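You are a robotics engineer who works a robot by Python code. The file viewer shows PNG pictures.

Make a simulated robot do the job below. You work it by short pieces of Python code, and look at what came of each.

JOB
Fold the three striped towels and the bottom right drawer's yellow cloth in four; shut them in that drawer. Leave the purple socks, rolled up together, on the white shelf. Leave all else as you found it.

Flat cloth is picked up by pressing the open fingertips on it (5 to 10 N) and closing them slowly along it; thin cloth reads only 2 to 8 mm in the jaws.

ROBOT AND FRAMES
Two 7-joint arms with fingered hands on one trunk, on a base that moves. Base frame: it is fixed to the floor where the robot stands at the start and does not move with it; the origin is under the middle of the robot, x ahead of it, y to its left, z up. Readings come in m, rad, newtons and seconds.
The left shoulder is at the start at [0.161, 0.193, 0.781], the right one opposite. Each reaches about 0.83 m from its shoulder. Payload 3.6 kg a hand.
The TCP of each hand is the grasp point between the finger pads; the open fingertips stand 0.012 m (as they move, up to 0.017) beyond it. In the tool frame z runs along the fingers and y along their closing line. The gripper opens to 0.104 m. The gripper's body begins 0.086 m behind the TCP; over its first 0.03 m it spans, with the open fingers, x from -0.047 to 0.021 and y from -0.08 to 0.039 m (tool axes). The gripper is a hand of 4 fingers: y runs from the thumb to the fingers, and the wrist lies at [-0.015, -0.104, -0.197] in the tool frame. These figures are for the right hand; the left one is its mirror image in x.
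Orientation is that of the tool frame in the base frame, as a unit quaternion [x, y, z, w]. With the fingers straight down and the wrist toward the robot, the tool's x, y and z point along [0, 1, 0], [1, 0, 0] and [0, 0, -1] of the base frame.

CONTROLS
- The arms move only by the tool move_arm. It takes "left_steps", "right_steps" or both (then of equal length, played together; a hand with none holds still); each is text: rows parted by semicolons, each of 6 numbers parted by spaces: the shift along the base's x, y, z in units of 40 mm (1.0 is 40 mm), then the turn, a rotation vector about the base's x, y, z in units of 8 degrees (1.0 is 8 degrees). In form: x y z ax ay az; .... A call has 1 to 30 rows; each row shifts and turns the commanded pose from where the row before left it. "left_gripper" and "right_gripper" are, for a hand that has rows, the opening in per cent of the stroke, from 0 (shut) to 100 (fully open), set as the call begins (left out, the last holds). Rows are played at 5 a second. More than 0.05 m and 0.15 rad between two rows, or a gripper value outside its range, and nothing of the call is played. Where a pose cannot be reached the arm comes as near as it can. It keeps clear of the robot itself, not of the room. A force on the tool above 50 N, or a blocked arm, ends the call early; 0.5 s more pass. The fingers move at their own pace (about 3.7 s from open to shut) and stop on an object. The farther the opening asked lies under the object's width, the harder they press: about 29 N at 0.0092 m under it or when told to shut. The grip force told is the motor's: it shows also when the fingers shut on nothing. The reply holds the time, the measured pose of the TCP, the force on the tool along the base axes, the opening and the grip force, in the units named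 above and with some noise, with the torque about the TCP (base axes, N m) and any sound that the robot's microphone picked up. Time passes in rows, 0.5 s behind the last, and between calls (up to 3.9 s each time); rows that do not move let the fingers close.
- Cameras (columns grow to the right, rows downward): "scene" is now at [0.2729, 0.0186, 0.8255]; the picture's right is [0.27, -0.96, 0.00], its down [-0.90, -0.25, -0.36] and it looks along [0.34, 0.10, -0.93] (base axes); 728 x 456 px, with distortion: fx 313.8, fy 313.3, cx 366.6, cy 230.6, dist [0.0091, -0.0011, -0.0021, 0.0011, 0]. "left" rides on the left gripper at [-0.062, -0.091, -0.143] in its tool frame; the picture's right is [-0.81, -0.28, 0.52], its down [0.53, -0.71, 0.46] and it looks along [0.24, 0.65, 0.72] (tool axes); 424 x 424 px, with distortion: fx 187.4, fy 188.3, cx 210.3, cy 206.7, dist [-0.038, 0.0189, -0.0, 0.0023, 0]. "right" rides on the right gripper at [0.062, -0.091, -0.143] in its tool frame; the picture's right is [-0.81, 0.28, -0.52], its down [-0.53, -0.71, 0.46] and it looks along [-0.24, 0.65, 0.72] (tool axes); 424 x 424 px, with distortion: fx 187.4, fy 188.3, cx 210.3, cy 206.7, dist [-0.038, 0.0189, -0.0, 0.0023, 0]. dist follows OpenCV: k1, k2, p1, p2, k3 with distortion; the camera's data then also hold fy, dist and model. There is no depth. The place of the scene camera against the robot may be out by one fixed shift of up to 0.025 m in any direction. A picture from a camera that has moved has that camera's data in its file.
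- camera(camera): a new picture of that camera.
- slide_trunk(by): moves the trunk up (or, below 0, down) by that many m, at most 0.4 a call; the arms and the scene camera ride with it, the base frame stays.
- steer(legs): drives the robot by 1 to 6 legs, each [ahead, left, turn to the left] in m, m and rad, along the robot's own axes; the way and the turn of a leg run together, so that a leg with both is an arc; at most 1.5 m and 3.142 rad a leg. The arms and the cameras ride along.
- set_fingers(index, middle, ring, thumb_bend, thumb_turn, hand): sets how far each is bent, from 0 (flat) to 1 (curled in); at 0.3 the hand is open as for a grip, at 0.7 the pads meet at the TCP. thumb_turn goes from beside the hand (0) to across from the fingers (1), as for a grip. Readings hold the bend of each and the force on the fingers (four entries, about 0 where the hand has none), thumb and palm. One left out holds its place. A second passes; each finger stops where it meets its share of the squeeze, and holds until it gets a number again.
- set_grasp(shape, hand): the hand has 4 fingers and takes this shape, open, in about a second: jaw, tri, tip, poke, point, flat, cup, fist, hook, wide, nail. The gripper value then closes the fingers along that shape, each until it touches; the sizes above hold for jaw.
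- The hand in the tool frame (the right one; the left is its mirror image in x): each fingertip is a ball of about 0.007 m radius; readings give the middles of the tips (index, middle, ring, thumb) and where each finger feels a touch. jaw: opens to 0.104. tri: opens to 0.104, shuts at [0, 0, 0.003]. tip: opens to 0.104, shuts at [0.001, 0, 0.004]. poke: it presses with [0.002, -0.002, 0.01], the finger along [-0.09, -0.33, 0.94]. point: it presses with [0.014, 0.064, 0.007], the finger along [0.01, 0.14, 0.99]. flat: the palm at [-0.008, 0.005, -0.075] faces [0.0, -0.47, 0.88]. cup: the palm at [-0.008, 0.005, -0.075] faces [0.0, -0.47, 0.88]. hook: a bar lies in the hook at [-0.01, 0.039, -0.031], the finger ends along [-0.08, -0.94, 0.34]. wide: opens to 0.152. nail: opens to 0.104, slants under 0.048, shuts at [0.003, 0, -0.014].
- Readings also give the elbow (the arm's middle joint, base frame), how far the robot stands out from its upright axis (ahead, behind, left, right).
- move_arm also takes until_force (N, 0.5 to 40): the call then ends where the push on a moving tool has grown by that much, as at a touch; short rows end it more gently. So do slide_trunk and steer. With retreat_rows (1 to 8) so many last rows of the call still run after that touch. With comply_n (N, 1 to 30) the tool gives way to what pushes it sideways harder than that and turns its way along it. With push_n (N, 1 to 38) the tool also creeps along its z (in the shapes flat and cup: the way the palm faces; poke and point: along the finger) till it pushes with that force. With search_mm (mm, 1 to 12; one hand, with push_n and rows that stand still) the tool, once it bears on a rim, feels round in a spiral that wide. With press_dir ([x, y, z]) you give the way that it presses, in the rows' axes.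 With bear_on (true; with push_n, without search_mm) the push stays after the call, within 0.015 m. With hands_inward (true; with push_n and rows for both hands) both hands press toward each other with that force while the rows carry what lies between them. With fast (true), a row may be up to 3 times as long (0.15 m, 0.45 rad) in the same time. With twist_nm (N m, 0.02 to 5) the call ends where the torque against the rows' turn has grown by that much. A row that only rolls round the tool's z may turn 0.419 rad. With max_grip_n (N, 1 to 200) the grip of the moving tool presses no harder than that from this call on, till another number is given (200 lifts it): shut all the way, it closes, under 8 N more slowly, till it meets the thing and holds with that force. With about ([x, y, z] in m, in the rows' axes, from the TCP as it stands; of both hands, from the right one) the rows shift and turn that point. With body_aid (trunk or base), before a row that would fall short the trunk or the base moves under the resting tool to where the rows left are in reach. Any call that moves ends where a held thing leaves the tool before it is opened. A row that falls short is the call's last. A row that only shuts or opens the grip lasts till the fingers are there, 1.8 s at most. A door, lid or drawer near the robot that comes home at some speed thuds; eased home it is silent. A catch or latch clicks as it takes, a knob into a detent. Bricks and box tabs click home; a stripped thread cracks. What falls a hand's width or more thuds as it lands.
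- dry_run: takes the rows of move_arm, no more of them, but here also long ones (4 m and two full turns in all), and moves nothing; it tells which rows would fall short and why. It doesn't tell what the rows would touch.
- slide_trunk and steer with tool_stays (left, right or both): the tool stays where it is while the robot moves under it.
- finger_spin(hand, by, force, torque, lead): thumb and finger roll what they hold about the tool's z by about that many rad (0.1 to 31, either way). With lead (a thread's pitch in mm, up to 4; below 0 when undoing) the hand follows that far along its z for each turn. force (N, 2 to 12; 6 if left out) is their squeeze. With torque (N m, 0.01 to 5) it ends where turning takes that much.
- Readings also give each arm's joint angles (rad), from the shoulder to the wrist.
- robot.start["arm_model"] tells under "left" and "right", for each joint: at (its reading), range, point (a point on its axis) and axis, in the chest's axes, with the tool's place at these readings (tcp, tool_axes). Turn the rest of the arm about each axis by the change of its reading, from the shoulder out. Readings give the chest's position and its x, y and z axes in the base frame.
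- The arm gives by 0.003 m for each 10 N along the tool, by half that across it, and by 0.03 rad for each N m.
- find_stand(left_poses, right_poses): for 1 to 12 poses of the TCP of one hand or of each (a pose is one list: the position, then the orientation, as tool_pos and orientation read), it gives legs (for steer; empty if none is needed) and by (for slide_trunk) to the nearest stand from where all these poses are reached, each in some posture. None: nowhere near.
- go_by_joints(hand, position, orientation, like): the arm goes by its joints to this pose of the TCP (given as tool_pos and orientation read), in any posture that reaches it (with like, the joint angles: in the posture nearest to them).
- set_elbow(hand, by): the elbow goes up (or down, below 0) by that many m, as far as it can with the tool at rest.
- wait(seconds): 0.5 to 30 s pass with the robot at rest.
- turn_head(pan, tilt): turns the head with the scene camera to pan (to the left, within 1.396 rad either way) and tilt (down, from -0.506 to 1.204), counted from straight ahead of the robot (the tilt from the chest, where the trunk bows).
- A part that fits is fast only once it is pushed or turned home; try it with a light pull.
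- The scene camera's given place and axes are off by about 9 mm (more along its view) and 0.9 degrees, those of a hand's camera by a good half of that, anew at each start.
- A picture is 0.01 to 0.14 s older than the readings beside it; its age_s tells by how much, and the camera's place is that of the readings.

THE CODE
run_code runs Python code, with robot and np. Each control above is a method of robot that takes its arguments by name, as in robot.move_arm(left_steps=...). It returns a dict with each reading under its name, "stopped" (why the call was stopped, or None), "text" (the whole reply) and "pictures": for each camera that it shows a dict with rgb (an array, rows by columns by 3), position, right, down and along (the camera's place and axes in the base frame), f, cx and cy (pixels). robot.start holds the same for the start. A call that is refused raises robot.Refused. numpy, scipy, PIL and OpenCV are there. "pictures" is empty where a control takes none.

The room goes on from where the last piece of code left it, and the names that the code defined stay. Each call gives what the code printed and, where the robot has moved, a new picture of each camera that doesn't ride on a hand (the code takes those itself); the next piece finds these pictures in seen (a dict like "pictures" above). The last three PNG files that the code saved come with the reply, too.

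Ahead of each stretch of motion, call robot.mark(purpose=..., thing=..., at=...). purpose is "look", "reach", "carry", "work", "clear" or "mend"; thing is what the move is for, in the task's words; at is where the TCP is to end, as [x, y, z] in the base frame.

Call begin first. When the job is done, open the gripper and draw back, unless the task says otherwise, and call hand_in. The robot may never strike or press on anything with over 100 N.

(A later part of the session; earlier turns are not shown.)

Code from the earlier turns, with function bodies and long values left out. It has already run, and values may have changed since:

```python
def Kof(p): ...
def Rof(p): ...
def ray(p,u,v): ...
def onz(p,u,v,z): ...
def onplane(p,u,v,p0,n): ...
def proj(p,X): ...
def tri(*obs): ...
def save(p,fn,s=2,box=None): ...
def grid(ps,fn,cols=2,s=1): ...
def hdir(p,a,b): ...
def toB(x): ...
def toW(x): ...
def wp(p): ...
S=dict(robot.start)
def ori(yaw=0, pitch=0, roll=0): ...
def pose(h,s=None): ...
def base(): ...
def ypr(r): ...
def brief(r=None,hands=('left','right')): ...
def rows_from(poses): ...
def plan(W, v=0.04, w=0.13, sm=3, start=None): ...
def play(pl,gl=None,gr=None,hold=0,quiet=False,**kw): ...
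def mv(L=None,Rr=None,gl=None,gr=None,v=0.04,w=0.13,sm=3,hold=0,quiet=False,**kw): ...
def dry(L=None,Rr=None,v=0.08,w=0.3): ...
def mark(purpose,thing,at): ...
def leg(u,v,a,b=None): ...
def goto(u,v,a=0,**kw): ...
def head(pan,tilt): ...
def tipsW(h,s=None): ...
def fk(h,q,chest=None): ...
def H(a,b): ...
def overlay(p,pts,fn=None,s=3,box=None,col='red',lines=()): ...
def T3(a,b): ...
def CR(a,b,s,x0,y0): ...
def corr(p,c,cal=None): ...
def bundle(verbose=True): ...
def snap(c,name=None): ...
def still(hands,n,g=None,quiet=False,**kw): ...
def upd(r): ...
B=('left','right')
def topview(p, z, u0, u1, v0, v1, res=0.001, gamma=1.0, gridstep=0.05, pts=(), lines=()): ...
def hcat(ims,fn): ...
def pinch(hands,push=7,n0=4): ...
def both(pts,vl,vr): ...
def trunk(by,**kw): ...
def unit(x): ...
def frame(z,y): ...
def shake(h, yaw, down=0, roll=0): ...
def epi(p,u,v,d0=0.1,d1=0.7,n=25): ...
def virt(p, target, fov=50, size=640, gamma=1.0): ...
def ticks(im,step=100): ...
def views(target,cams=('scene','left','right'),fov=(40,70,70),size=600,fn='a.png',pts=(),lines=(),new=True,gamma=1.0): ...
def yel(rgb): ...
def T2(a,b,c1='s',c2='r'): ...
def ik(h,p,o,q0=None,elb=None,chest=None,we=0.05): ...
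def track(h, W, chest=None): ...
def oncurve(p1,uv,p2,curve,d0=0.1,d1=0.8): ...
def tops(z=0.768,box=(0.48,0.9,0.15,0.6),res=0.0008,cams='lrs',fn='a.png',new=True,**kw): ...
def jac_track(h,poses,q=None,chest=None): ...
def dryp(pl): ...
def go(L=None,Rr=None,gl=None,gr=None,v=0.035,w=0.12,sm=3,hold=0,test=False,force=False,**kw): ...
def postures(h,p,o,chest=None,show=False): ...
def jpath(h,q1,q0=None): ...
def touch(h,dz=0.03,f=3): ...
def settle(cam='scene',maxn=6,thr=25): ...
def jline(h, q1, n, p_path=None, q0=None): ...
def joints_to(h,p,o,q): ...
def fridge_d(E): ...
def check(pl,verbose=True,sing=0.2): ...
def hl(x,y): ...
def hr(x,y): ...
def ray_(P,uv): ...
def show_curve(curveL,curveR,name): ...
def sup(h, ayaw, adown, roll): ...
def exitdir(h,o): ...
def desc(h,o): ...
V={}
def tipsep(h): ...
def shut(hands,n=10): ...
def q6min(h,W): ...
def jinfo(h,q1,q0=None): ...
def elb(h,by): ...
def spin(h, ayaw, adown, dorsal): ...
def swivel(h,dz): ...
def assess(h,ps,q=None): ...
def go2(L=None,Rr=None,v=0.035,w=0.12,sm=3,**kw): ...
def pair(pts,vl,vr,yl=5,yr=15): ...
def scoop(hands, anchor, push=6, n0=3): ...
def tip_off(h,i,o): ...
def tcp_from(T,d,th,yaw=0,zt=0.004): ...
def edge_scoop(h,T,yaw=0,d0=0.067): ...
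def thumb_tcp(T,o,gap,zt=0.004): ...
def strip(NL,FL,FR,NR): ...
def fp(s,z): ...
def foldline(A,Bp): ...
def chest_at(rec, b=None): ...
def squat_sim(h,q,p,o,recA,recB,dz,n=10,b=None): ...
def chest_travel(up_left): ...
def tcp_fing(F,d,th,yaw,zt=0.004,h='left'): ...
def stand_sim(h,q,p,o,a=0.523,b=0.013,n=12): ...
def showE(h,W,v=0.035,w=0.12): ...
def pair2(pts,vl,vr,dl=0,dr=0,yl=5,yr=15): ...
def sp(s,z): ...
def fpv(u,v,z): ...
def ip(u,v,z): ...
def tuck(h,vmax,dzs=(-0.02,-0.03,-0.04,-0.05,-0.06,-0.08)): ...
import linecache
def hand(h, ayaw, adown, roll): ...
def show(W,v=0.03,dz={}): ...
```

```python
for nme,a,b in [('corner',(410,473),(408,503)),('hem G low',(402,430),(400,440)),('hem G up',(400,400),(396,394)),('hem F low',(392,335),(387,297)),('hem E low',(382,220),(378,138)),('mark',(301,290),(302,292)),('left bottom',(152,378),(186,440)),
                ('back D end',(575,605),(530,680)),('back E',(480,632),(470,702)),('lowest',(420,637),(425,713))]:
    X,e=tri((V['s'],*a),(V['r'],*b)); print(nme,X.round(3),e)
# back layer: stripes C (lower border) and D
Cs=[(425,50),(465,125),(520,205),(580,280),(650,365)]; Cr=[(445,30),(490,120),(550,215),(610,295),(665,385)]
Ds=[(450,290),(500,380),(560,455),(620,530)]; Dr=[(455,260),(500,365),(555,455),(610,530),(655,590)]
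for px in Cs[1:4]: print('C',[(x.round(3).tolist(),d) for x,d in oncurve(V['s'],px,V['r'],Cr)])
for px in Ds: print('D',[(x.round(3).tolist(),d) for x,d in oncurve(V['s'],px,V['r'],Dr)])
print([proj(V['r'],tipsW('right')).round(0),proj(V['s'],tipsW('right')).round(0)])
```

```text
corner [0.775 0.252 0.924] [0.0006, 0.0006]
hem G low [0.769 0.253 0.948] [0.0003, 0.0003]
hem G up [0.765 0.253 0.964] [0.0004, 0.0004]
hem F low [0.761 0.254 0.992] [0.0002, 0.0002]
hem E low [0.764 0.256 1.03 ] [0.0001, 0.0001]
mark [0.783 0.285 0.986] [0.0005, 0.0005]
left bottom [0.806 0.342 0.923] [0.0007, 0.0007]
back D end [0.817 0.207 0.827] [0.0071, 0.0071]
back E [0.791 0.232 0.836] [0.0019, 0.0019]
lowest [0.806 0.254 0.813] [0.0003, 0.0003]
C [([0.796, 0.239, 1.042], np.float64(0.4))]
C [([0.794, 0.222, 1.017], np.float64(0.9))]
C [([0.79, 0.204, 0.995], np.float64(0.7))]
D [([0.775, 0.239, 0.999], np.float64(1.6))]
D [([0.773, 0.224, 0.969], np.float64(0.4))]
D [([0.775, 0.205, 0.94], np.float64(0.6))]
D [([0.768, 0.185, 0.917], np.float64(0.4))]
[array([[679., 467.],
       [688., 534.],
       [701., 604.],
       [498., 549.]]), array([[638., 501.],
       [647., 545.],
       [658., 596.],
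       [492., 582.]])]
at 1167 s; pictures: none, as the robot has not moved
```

```python
o=shake('right',38,12,3)
go(Rr=[((0.750,0.243,0.953),o),((0.766,0.259,0.952),o),((0.778,0.275,0.952),o)],v=0.010,gr=28)
views((0.775,0.265,0.955),cams=('scene','right'),fov=(22,55),size=800,fn='a.png',gamma=0.7,pts=[pose('right')[0]])
print(tipsW('right').round(3))
```

```text
r q [ 0.62 -0.18 -0.78  1.01 -1.31 -0.73  3.  ] |q6|>0.73 m j7 0.00 elb [0.35 0.05 1.04] fr 0.24 
t 1169.8 stopped None base [ 0.1874  0.165  -0.004 ] chest [0.1823 0.1644 1.3048] trunk [-0.523, 0.013]
  right [0.7779 0.2748 0.9516] ypr [-37.1  14.6  77.9] F [-1.7  2.   2.6] gap 0.0294 grip 0.0 ff [0.0, 0.1, 0.1, 0.1, 0.1, 0.0] elb [0.35 0.05 1.03]
[[0.796 0.261 0.957]
 [0.793 0.259 0.941]
 [0.788 0.253 0.926]
 [0.766 0.294 0.95 ]]
at 1170 s; pictures: scene, a.png
```

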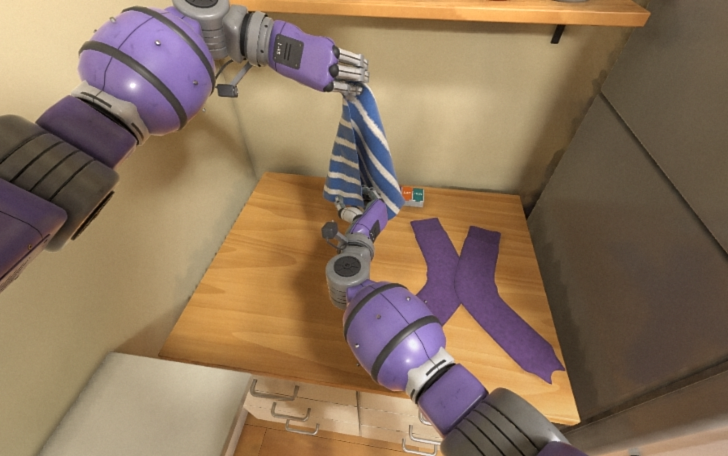

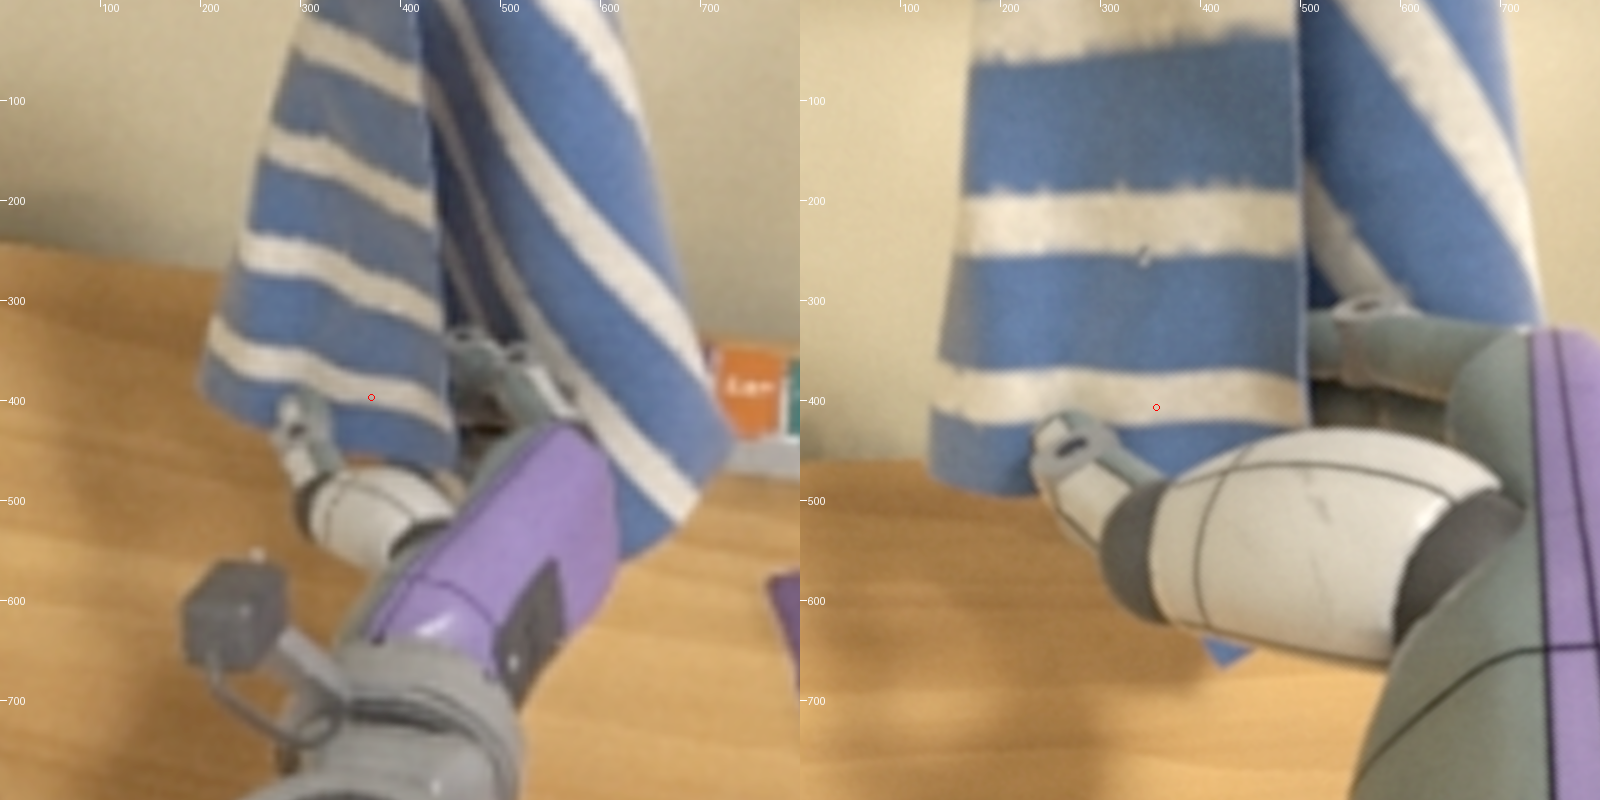

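```python
shut(['right'],7)
views((0.775,0.265,0.97),cams=('scene','right'),fov=(26,65),size=700,fn='a.png',gamma=0.7)
Lp=[((0.79,0.29,1.16),ori(-75,14,48)),((0.77,0.33,1.15),ori(-30,20,25)),((0.75,0.35,1.14),ori(8,24,0))]
Rp=[((0.745,0.235,0.97),shake('right',32,25,18)),((0.72,0.19,1.01),hand('right',5,25,45)),((0.70,0.16,1.05),hand('right',14,27,15))]
for dz in ({},{'left':-0.05},{'left':-0.1}): pl=show({'left':Lp,'right':Rp},dz=dz)
```

```text
t 1173.9 stopped None base [ 0.1874  0.165  -0.004 ] chest [0.1823 0.1644 1.3048] trunk [-0.523, 0.013]
  right [0.7778 0.2749 0.9519] ypr [-37.1  14.6  77.9] F [-1.8  2.2  3.5] gap 0.0 grip 29.1 ff [0.1, 0.0, 0.0, 0.1, 0.0, 0.0] elb [0.35 0.05 1.03]
  tipsep right [0.006  0.0067 0.0055]
left {'vmax': 0.58, 'fr': 0.57, 'q6': 0.68, 'err': 0.0, 'q': [1.02, 0.69, -0.72, 2.01, 0.26, -1.47, 0.92], 'e': [0.41, 0.54, 1.15]}
right {'vmax': 0.04, 'fr': 0.1, 'q6': 0.74, 'err': 0.0, 'q': [0.8, 0.42, -0.88, 2.01, 0.02, -1.22, 1.07], 'e': [0.39, -0.14, 1.07]}
dist 0.198 0.22
left {'vmax': 0.41, 'fr': 0.5, 'q6': 1.44, 'err': 0.0, 'q': [0.75, -0.29, 0.16, 2.01, -0.3, -1.44, -0.18], 'e': [0.39, 0.27, 1.06]}
right {'vmax': 0.04, 'fr': 0.1, 'q6': 0.74, 'err': 0.0, 'q': [0.8, 0.42, -0.88, 2.01, 0.02, -1.22, 1.07], 'e': [0.39, -0.14, 1.07]}
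dist 0.198 0.22
left {'vmax': 0.41, 'fr': 0.5, 'q6': 1.44, 'err': 0.0, 'q': [0.75, -0.29, 0.16, 2.01, -0.3, -1.44, -0.18], 'e': [0.39, 0.27, 1.06]}
right {'vmax': 0.04, 'fr': 0.1, 'q6': 0.74, 'err': 0.0, 'q': [0.8, 0.42, -0.88, 2.01, 0.02, -1.22, 1.07], 'e': [0.39, -0.14, 1.07]}
dist 0.198 0.22
at 1174 s; pictures: scene, a.png
```

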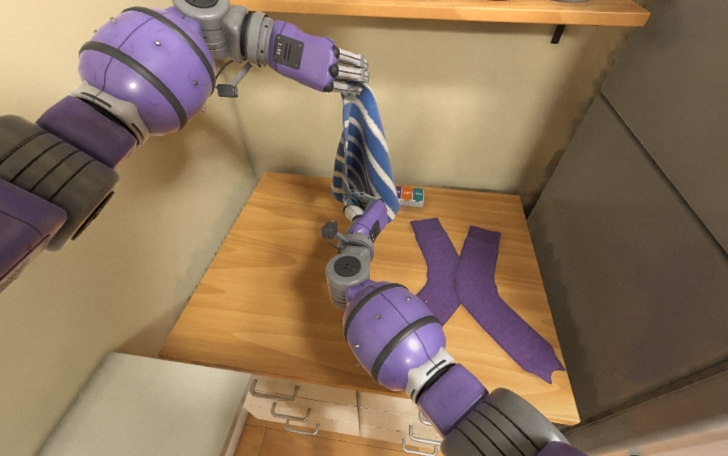

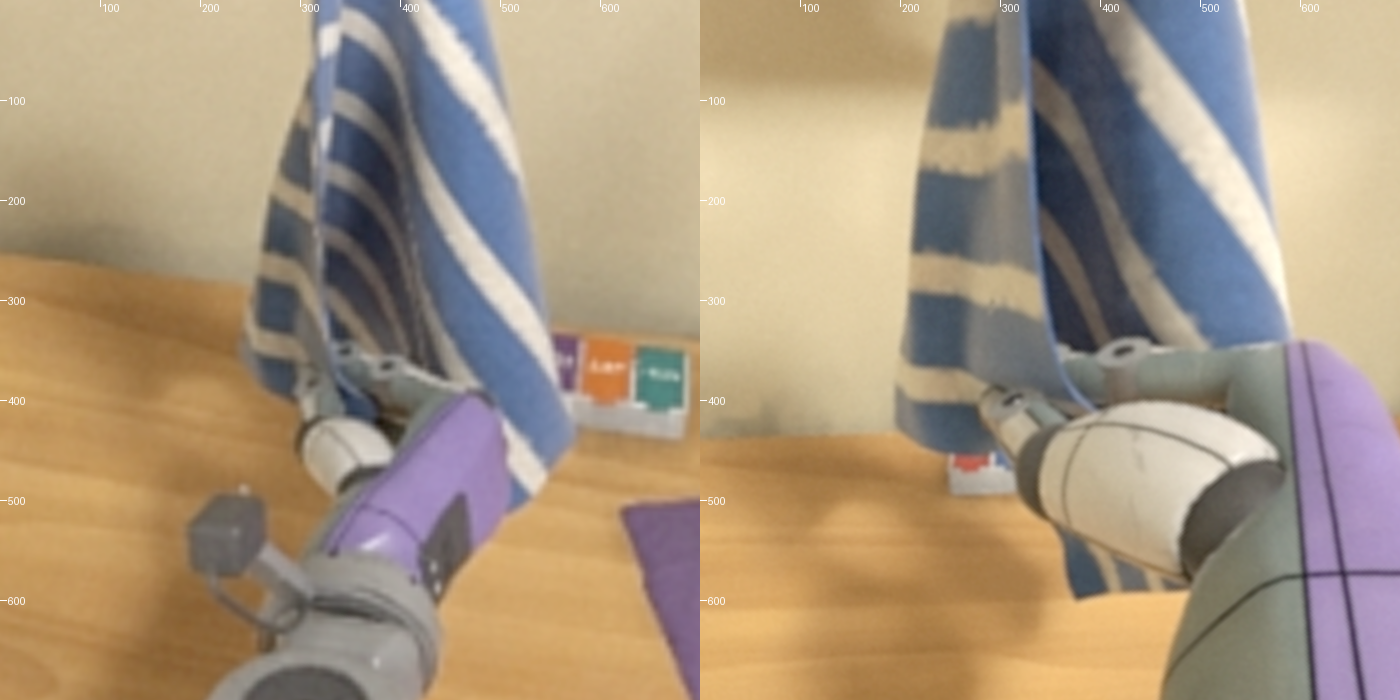

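```python
Lp=[((0.785,0.31,1.155),ori(-75,14,48)),((0.745,0.385,1.14),ori(-32,20,25)),((0.70,0.44,1.11),ori(0,25,4)),((0.665,0.474,1.09),ori(5,25,0))]
Rp=[((0.745,0.255,0.965),shake('right',32,25,18)),((0.705,0.245,1.0),hand('right',2,25,45)),((0.68,0.245,1.05),hand('right',12,27,15)),((0.665,0.256,1.09),ori(15,25,0))]
for dz in ({},{'left':-0.01},{'left':-0.02},{'left':-0.03}): pl=show({'left':Lp,'right':Rp},dz=dz)
for d in (-0.01,-0.02,-0.03): q,dd=swivel('left',d); print(d,dd,fk('left',q)[2][3].round(3))
```

```text
left {'vmax': 0.66, 'fr': 0.66, 'q6': 0.67, 'err': 0.0, 'q': [0.56, 1.33, -0.55, 2.24, 0.35, -0.97, 1.18], 'e': [0.26, 0.66, 1.23]}
right {'vmax': 0.04, 'fr': 0.19, 'q6': 0.74, 'err': 0.0, 'q': [0.88, 0.1, -0.96, 1.98, -0.09, -1.49, 0.79], 'e': [0.42, -0.04, 1.07]}
dist 0.196 0.22
left {'vmax': 0.63, 'fr': 0.66, 'q6': 0.79, 'err': 0.0, 'q': [0.31, 1.1, -0.17, 2.24, 0.39, -1.07, 0.88], 'e': [0.25, 0.63, 1.16]}
right {'vmax': 0.04, 'fr': 0.19, 'q6': 0.74, 'err': 0.0, 'q': [0.88, 0.1, -0.96, 1.98, -0.09, -1.49, 0.79], 'e': [0.42, -0.04, 1.07]}
dist 0.196 0.22
left {'vmax': 0.58, 'fr': 0.66, 'q6': 0.92, 'err': 0.0, 'q': [0.28, 0.78, 0.04, 2.24, 0.4, -1.2, 0.54], 'e': [0.26, 0.58, 1.09]}
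right {'vmax': 0.04, 'fr': 0.19, 'q6': 0.74, 'err': 0.0, 'q': [0.88, 0.1, -0.96, 1.98, -0.09, -1.49, 0.79], 'e': [0.42, -0.04, 1.07]}
dist 0.196 0.22
left {'vmax': 0.52, 'fr': 0.66, 'q6': 1.09, 'err': 0.0, 'q': [0.32, 0.46, 0.2, 2.24, 0.36, -1.33, 0.2], 'e': [0.27, 0.5, 1.03]}
right {'vmax': 0.04, 'fr': 0.19, 'q6': 0.74, 'err': 0.0, 'q': [0.88, 0.1, -0.96, 1.98, -0.09, -1.49, 0.79], 'e': [0.42, -0.04, 1.07]}
dist 0.196 0.22
-0.01 -0.009764509270618005 [0.47  0.484 1.197]
-0.02 -0.01854603447403269 [0.471 0.474 1.188]
-0.03 -0.02839255320872036 [0.473 0.458 1.178]
at 1174 s; pictures: none, as the robot has not moved
```

```python
mark('work','blue striped towel: spread it between the hands',(0.665,0.474,1.09))
elb('left',-0.035)
pl=plan({'left':Lp,'right':Rp},0.03,0.12,3); n=len(pl['left']); k=n//2
p1={h:pl[h][:k+1] for h in pl}; p2={h:pl[h][k:] for h in pl}
assert check(pl) and dryp(pl)
play(p1); print('leant' in S['text'])
a=assess('left',p2['left']); print(a['vmax'],a['q6'])
if a['vmax']<0.55 and check(p2): play(p2); print('leant' in S['text'])
```

```text
left elbow [0.474 0.452 1.175] [1.22, 0.344, -0.286, 0.986, 1.682, -1.55, -2.335] None
  l q [ 0.34  0.38  0.24  2.24  0.35 -1.36  0.12] |q6|>1.14 m j4 0.28 elb [0.28 0.48 1.02] vmax 0.51 zmin 1.02 
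  r q [ 0.89  0.1  -0.96  1.98 -0.09 -1.49  0.79] |q6|>0.74 m j7 0.02 elb [ 0.42 -0.04  1.07] fr 0.19 
t 1179.1 stopped None base [ 0.1874  0.165  -0.004 ] chest [0.1826 0.1645 1.3047] trunk [-0.523, 0.013]
  left [0.7615 0.3539 1.1458] ypr [-48.1  20.   34.8] F [ 1.9 -0.5  0.4] gap 0.0 grip 28.5 ff [0.0, 0.0, 0.0, 0.0, 0.2, 0.1] elb [0.39 0.5  1.09]
  right [0.7218 0.2495 0.9859] ypr [-21.7  24.7  48. ] F [-1.7  0.7  2.3] gap 0.0 grip 29.2 ff [0.0, 0.0, 0.0, 0.0, 0.0, 0.0] elb [ 0.36 -0.03  1.03]
False
0.5006348678193117 1.2686160849669883
  l q [ 0.36  0.33  0.26  2.24  0.33 -1.38  0.07] |q6|>1.27 m j4 0.28 elb [0.28 0.47 1.02] vmax 0.50 zmin 1.02 
  r q [ 1.1   0.22 -1.18  1.98  0.04 -1.5   1.05] |q6|>1.20 m j2 0.51 elb [ 0.45 -0.07  1.12] fr 0.15 
t 1182.1 stopped None base [ 0.1874  0.165  -0.004 ] chest [0.1823 0.1644 1.3049] trunk [-0.523, 0.013]
  left [0.6644 0.4744 1.0902] ypr [ 5.2 24.5  0.2] F [1.2 0.1 0.3] gap 0.0 grip 28.5 ff [0.0, 0.0, 0.1, 0.0, 0.0, 0.0] elb [0.29 0.46 1.02]
  right [0.6653 0.2567 1.0906] ypr [15.  25.2 -0. ] F [-0.9 -1.1  1.4] gap 0.0 grip 29.1 ff [0.2, 0.0, 0.1, 0.1, 0.1, 0.0] elb [ 0.45 -0.07  1.12]
False
at 1182 s; pictures: scene
```

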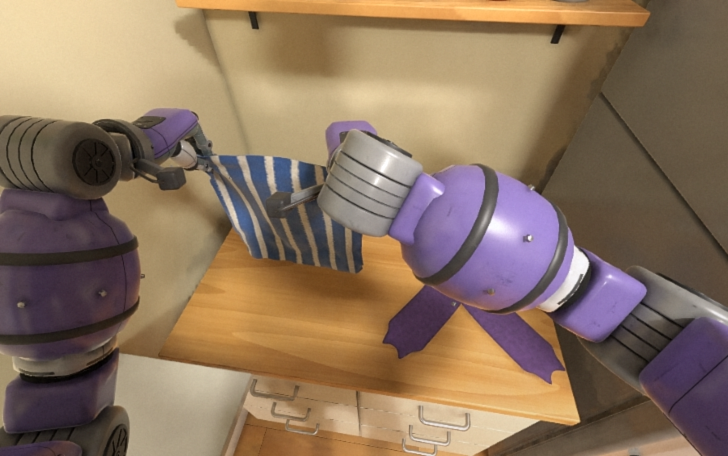

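```python
views((0.67,0.365,0.99),fov=(50,110,110),size=650,fn='a.png',gamma=0.8)
```

```text
at 1184 s; pictures: a.png
```

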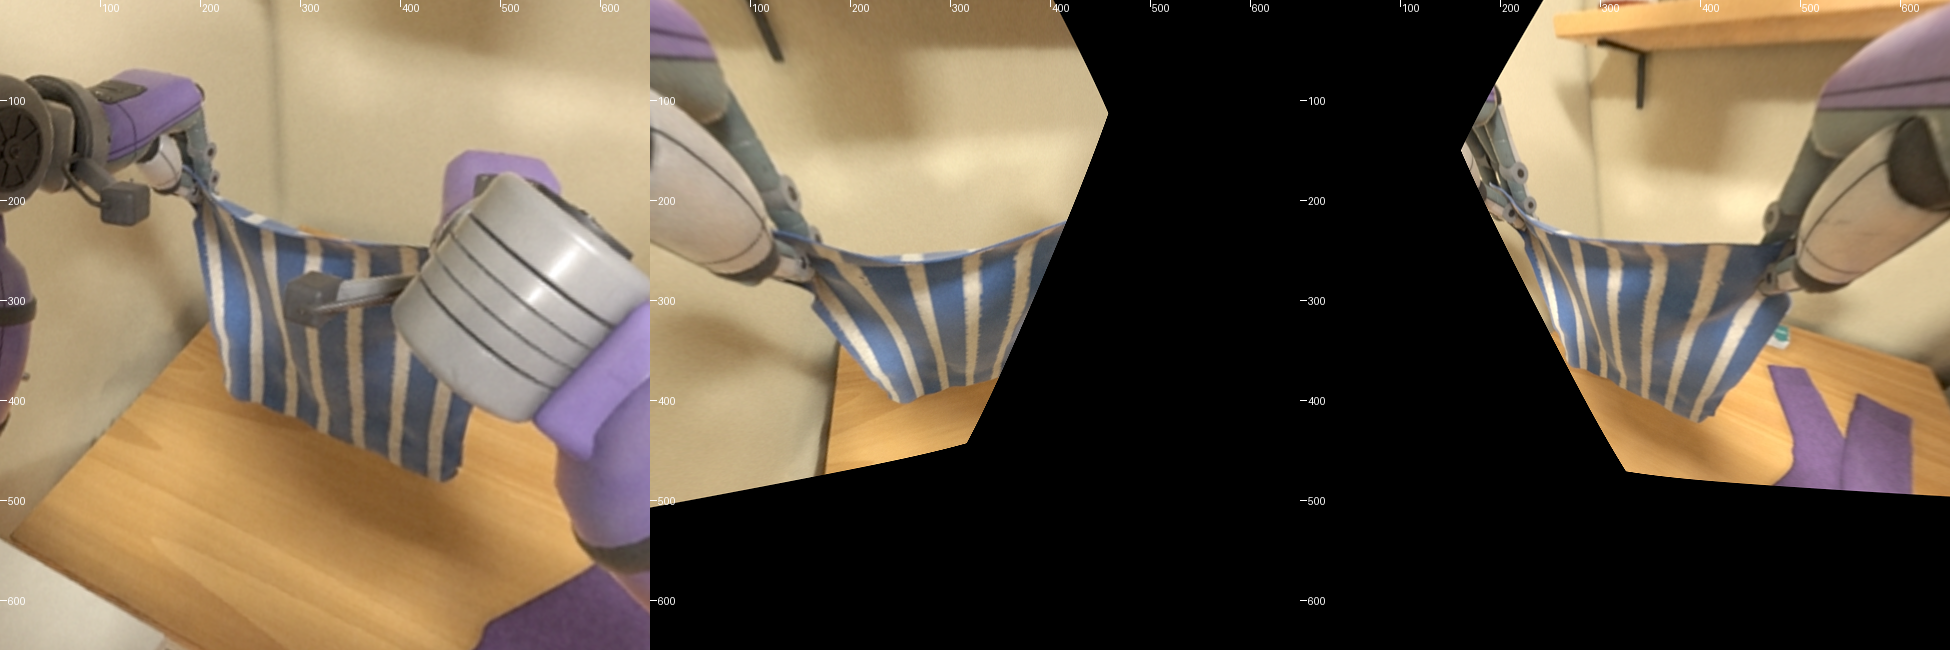

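```python
import re
keys=[k for k in linecache.cache.keys() if k.startswith('code')]
keys=sorted(keys,key=lambda k:int(re.sub(r'\D','',k) or 0))
print('BL',tri((V['s'],232,398),(V['l'],250,403))); print('BR',tri((V['s'],455,478),(V['r'],403,421)))
elb('right',-0.05)
vl,vr=0.478,0.250
Lw,Rw=pair([(0.652,1.06,25),(0.648,1.02,25),(0.69,0.968,22),(0.805,0.885,16),(0.83,0.915,16)],vl,vr)
mark('work','blue striped towel: first fold',Lw[-1][0])
go2(L=Lw,Rr=Rw,v=[0.010,0.015,0.015,0.015,0.01],hold=2)
print('leant' in S['text'])
tops(0.762,box=(0.56,0.90,0.16,0.60),res=0.0007,cams='sl')
```

```text
BL (array([0.6775, 0.4826, 0.8205]), [0.0017, 0.0017])
BR (array([0.6835, 0.2362, 0.8318]), [0.0037, 0.0037])
right elbow [ 0.417 -0.038  1.075] [0.888, 0.105, -0.965, 1.977, -0.096, -1.492, 0.799] None
  l q [ 0.74  0.22  0.09  1.14  0.23 -0.81 -0.11] |q6|>0.78 m j4 0.27 elb [0.39 0.43 1.06] vmax 0.46 zmin 1.00 
  r q [ 1.1  -0.1  -0.99  0.77  0.11 -0.68  0.75] |q6|>0.68 m j2 0.30 elb [0.46 0.03 1.13] fr 0.18 
t 1191.3 stopped None base [ 0.1874  0.165  -0.004 ] chest [0.1821 0.1645 1.305 ] trunk [-0.523, 0.013]
  left [0.8297 0.4766 0.9142] ypr [ 4.9 16.   0. ] F [ 1.  -3.4  0. ] gap 0.0 grip 28.7 ff [0.1, 0.0, 0.0, 0.1, 0.1, 0.0] elb [0.39 0.43 1.06]
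  right [0.8295 0.2511 0.9147] ypr [15.  16.1 -0.2] F [-0.3  2.1  0.7] gap 0.0 grip 29.2 ff [0.0, 0.0, 0.0, 0.1, 0.1, 0.1] elb [0.46 0.02 1.14]
False
at 1192 s; pictures: scene, a.png
```

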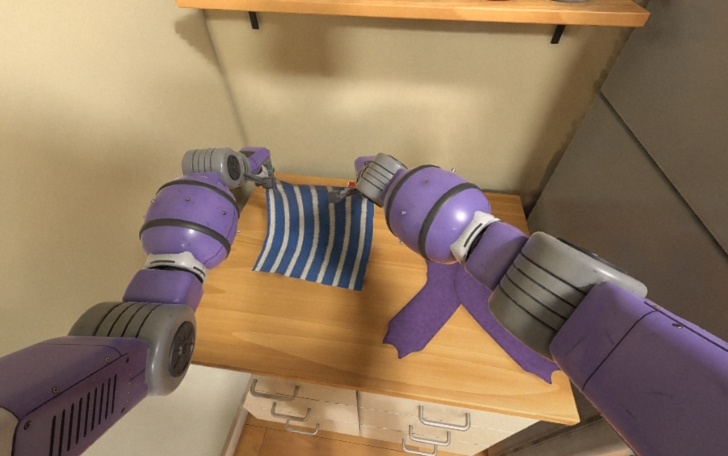

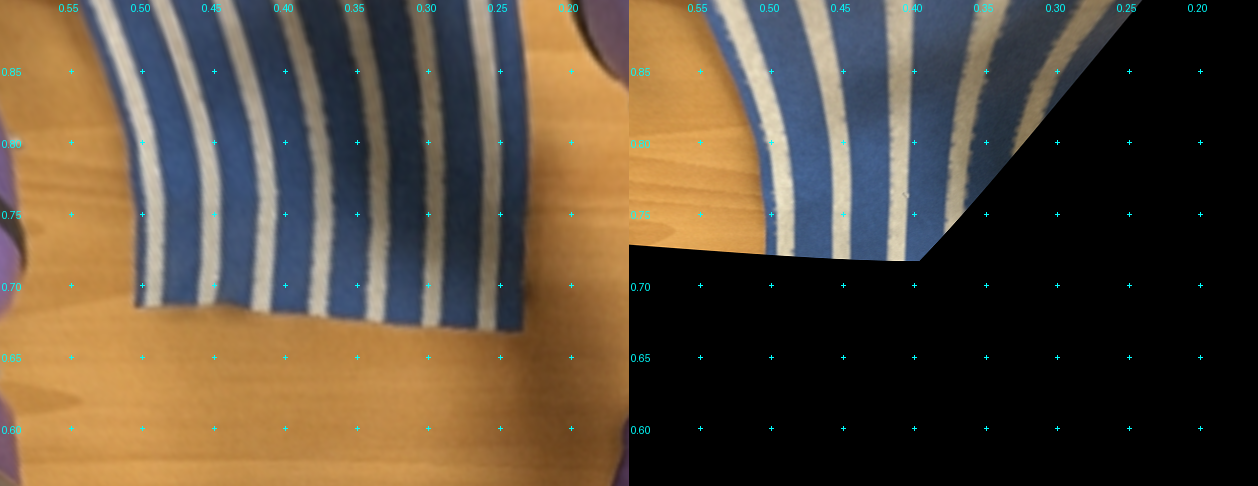

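```python
vl,vr=0.481,0.255
Lp,Rp=pair2([(0.125,0.875,20),(0.078,0.836,22),(0.036,0.79,22)],vl,vr,0.685,0.670,yl=4,yr=10)
mark('work','blue striped towel: first fold',Lp[-1][0])
go2(L=Lp,Rr=Rp,v=0.018,hold=1)
tops(0.765,(0.58,0.90,0.16,0.58),cams='slr',res=0.0007)
```

```text
l q [ 0.31  0.25  0.08  1.25  0.41 -0.39 -0.2 ] |q6|>0.39 m j2 0.63 elb [0.27 0.44 1.01] vmax 0.44 zmin 1.01 
  r q [ 0.77  0.01 -1.27  1.   -0.52 -0.77  1.48] |q6|>0.67 m j2 0.34 elb [ 0.38 -0.    1.05] fr 0.23 
t 1194.5 stopped None base [ 0.1874  0.165  -0.004 ] chest [0.1822 0.1646 1.3049] trunk [-0.523, 0.013]
  left [0.7217 0.481  0.7909] ypr [ 3.9 22.1 -0.2] F [ 1.  -3.8 -0.1] gap 0.0 grip 28.6 ff [0.1, 0.1, 0.1, 0.0, 0.0, 0.1] elb [0.27 0.44 1.01]
  right [0.7061 0.2558 0.7905] ypr [10.2 21.7  0.2] F [-0.1  2.3  1.5] gap 0.0 grip 28.8 ff [0.1, 0.0, 0.0, 0.0, 0.0, 0.1] elb [ 0.4  -0.01  1.06]
at 1195 s; pictures: scene, a.png
```

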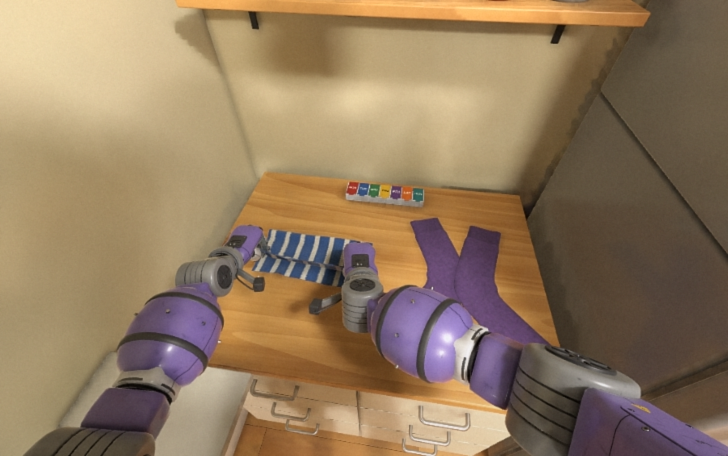

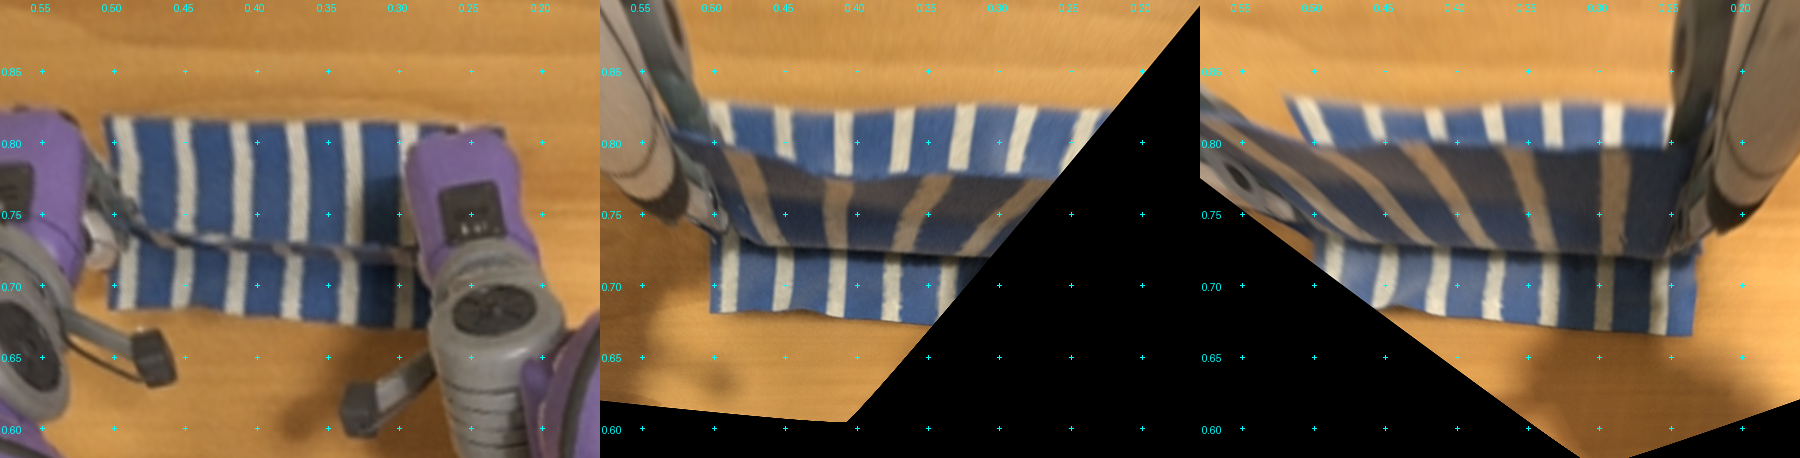

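```python
mark('clear','blue striped towel',(0.70,0.44,0.88))
still(B,4,g=35,quiet=True)
Lw,Rw=pair2([(-0.014,0.788,22),(-0.032,0.805,22)],vl,vr,0.685,0.670,yl=5,yr=10)
Lw+=[((0.69,0.45,0.875),ori(-22,8,0))]; Rw+=[((0.64,0.13,0.89),ori(16,28,0))]
go2(L=Lw,Rr=Rw,v=[0.012,0.015,0.03])
print('leant' in S['text'])
tops(0.765,(0.58,0.90,0.16,0.58),cams='slr',res=0.0007)
```

```text
right elbow [0.358 0.008 1.034] [0.661, -0.038, -1.037, 1.004, -0.606, -0.702, 1.299] None
  l q [ 0.38  0.58 -0.12  1.54  0.85 -0.93 -0.37] |q6|>0.39 m j2 0.63 elb [0.28 0.52 1.05] vmax 0.52 zmin 1.00 
  r q [ 0.48  0.54 -1.    1.88 -0.41 -0.82  1.12] |q6|>0.71 m j2 0.37 elb [ 0.3  -0.17  1.04] fr 0.13 
t 1200.4 stopped None base [ 0.1874  0.165  -0.004 ] chest [0.1823 0.1644 1.305 ] trunk [-0.523, 0.013]
  left [0.6898 0.4497 0.8739] ypr [-22.    7.9   0.1] F [ 0.4  0.1 -0.4] gap 0.0369 grip 0.0 ff [0.1, 0.0, 0.0, 0.0, 0.1, 0.0] elb [0.29 0.52 1.04]
  right [0.64   0.1298 0.89  ] ypr [15.9 28.3 -0.1] F [-1.1 -0.7  1.3] gap 0.0374 grip 0.0 ff [0.0, 0.0, 0.1, 0.0, 0.0, 0.0] elb [ 0.3  -0.17  1.04]
False
at 1200 s; pictures: scene, a.png
```

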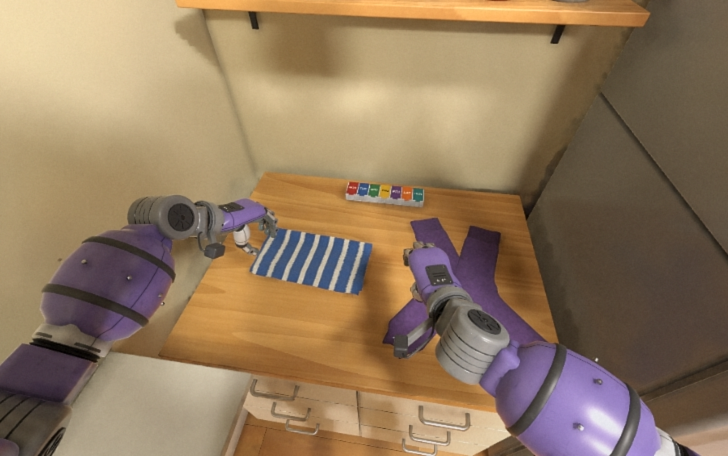

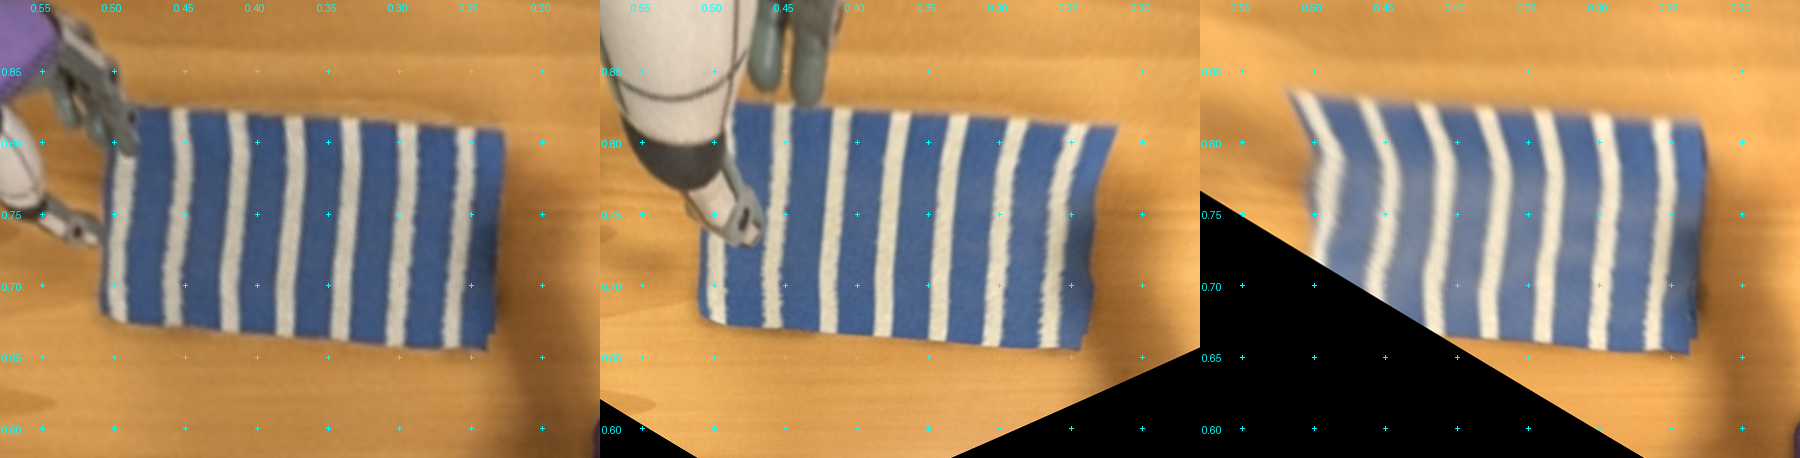

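```python
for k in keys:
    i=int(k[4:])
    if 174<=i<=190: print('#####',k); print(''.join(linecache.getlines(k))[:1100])
views((0.68,0.50,0.765),cams=('scene','left'),fov=(10,25),size=500,gamma=0.8)
```

```text
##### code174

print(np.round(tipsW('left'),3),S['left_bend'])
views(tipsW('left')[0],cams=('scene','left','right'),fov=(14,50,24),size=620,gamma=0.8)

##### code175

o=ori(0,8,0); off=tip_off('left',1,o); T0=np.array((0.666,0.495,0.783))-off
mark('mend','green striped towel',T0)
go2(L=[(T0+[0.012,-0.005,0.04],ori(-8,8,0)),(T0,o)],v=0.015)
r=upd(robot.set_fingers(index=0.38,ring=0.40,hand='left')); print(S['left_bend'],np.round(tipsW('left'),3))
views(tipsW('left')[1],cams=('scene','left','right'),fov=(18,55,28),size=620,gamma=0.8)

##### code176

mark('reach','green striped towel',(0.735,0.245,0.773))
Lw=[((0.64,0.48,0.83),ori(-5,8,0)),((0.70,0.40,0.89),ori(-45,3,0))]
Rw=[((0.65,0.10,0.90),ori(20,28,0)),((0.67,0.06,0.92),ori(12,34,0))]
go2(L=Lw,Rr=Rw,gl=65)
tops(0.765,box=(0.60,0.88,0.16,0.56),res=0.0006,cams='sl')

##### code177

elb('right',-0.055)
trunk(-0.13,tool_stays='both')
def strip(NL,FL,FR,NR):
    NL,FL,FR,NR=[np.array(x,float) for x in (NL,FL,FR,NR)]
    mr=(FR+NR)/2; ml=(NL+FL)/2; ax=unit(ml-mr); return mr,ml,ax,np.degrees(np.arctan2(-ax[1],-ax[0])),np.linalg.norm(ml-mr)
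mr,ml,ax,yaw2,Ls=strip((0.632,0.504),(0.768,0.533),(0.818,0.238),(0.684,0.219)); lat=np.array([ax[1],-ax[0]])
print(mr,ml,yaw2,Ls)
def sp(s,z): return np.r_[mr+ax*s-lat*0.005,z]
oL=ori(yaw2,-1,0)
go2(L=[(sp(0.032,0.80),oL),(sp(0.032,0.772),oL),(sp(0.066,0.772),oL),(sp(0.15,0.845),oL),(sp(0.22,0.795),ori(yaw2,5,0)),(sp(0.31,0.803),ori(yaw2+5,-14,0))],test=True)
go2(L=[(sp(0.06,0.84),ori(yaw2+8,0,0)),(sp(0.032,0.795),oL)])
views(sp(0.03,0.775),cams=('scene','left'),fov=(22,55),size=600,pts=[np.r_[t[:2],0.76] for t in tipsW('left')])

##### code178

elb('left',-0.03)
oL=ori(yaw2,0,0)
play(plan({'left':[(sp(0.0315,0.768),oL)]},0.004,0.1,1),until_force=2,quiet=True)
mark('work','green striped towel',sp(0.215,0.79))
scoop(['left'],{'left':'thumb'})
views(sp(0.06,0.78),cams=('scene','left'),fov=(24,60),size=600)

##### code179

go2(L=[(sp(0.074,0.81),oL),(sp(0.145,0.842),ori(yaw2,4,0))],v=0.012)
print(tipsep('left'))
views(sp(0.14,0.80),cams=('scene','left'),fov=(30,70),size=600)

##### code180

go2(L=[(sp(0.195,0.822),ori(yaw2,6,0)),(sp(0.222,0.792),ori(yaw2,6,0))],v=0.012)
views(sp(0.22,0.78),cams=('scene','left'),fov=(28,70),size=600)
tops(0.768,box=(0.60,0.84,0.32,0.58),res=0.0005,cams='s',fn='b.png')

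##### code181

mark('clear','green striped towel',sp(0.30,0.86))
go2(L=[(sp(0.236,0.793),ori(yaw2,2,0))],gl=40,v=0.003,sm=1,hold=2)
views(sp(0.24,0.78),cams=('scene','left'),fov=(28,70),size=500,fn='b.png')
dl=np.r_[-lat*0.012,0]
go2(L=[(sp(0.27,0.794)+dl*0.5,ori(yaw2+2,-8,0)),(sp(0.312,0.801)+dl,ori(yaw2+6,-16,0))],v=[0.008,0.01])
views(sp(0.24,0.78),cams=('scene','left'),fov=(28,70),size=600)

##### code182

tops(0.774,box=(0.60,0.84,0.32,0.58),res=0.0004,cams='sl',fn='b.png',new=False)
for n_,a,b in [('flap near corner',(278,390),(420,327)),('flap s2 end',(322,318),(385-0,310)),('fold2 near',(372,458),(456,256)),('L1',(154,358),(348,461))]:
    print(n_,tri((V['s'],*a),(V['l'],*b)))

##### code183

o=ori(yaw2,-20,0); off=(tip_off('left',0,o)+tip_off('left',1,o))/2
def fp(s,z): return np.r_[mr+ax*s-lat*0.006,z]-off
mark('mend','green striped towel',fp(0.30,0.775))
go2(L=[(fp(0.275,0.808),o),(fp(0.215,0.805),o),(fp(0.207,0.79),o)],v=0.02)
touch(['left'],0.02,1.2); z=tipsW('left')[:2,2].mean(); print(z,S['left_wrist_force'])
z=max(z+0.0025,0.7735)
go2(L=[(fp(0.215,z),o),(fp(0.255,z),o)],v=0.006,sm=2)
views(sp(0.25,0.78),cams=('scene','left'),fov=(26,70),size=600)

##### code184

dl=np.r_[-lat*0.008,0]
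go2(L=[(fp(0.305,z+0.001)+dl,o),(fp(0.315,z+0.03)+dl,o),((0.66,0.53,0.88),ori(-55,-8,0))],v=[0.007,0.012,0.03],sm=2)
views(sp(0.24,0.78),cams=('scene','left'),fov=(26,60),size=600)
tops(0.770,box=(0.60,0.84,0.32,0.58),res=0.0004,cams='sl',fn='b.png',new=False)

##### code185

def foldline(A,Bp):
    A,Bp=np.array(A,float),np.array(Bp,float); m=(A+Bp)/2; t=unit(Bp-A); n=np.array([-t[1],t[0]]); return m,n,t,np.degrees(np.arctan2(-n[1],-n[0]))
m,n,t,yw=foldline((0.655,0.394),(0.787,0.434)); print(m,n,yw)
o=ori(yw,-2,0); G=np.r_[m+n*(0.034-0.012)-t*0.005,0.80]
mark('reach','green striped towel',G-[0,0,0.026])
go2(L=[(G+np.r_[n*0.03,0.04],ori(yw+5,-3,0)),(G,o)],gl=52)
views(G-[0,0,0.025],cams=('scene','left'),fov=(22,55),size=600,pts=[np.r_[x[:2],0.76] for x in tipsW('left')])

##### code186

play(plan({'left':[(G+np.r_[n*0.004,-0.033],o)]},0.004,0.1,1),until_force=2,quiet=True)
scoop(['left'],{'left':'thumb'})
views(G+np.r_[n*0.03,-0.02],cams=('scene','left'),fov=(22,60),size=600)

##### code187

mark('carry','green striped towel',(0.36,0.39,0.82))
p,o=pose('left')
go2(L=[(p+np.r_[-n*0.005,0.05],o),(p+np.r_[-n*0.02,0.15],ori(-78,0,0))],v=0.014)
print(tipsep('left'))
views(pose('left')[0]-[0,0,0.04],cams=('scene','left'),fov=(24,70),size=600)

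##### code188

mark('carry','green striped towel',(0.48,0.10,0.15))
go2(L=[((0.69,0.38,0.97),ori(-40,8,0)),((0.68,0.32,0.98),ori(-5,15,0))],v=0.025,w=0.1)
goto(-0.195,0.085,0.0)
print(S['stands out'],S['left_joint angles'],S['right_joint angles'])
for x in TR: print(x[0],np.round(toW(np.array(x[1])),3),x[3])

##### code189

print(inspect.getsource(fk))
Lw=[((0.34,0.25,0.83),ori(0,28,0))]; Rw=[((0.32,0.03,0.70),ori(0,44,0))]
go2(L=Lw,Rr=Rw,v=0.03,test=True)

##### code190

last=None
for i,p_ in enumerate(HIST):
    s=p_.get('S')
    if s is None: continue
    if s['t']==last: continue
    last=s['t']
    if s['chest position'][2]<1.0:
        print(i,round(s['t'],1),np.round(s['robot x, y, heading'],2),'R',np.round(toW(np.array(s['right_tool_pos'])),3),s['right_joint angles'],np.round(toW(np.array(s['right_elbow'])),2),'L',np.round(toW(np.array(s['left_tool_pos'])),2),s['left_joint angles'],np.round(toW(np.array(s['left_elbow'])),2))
at 1200 s; pictures: a.png
```

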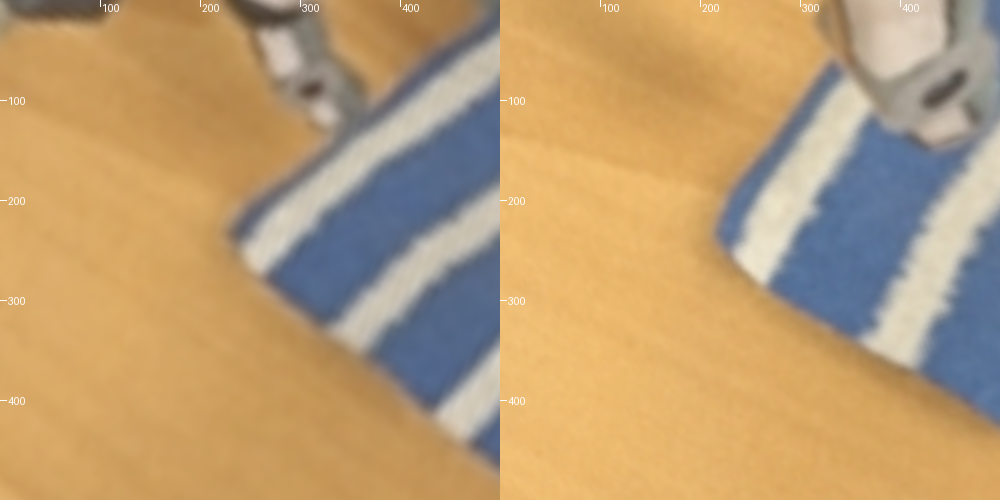

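```python
mr,ml,ax,yaw2,Ls=strip((0.680,0.507),(0.823,0.502),(0.808,0.229),(0.660,0.236)); lat=np.array([ax[1],-ax[0]])
print(mr,ml,yaw2,Ls)
def sp(s,z): return np.r_[mr+ax*s-lat*0.004,z]
oL=ori(yaw2,0,0)
go2(L=[(sp(Ls/2+0.02,0.84),ori(-70,2,0)),(sp(Ls/2,0.80),oL),(sp(Ls/2,0.768),oL),(sp(Ls/2,0.93),oL)],test=True)
print(S['left_joint angles'])
```

```text
[0.734  0.2325] [0.7515 0.5045] -93.68123555910152 0.27256237818158247
  l q [ 1.43  0.21 -0.56  0.05  1.24 -1.51 -1.93] |q6|>0.95 m j4 0.01 elb [0.5  0.41 1.23] vmax 0.52 zmin 1.05 ['REACH']
DRY: left hand would fall short: row 10, 11, 12, 13 (row 10: the arm is stretched; short by 0.011 m and 0.105 rad; another posture of the arm reaches the last pose; with body_aid the robot looks for a place from which the rows are in reach)
test True False
[0.374, 0.552, -0.094, 1.539, 0.834, -0.948, -0.387]
at 1200 s; pictures: scene
```

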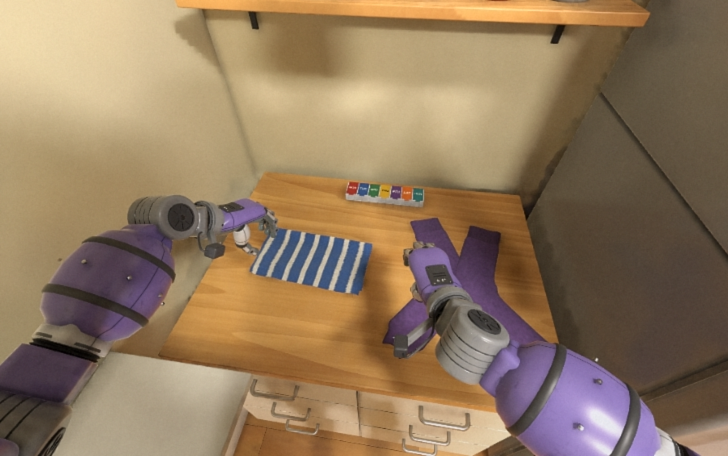

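```python
mark('reach','blue striped towel, centre line',sp(Ls/2,0.775))
go2(L=[((0.73,0.395,0.875),ori(-48,3,0))],Rr=[((0.665,0.10,0.905),ori(13,32,0))],gl=50,v=0.02)
elb('right',-0.05)
for h in B:
    p,o=pose(h); show({h:[(p+[0,0,0.13],o)]})
```

```text
l q [ 0.73  0.49 -0.32  1.16  1.09 -1.13 -0.88] |q6|>0.96 m j6 0.88 elb [0.38 0.49 1.08] vmax 0.52 zmin 1.05 
  r q [ 0.5   0.59 -0.97  1.86 -0.48 -0.79  1.22] |q6|>0.79 m j4 0.64 elb [ 0.3  -0.18  1.05] fr 0.12 
t 1202.6 stopped None base [ 0.1874  0.165  -0.004 ] chest [0.1824 0.1645 1.3047] trunk [-0.523, 0.013]
  left [0.7297 0.3963 0.8758] ypr [-47.9   3.2   0.1] F [ 0.4  0.1 -0.2] gap 0.0504 grip 0.1 ff [0.0, 0.0, 0.0, 0.0, 0.0, 0.0] elb [0.37 0.49 1.08]
  right [0.6652 0.0999 0.9049] ypr [12.8 31.7  0.1] F [-1.1 -1.1  1.3] gap 0.0374 grip 0.1 ff [0.1, 0.1, 0.0, 0.0, 0.0, 0.0] elb [ 0.3  -0.18  1.05]
right elbow [ 0.241 -0.119  1.004] [0.234, 0.346, -0.571, 1.862, -0.323, -0.646, 0.696] None
left {'vmax': 0.52, 'fr': 0.72, 'q6': 1.15, 'err': 0.0, 'q': [0.84, 0.58, -0.28, 1.43, 1.11, -1.39, -0.62], 'e': [0.39, 0.52, 1.11]}
right {'vmax': -0.12, 'fr': 0.16, 'q6': 0.67, 'err': 0.0, 'q': [0.41, 0.41, -0.57, 2.19, -0.09, -1.07, 0.58], 'e': [0.29, -0.14, 1.02]}
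at 1204 s; pictures: scene
```

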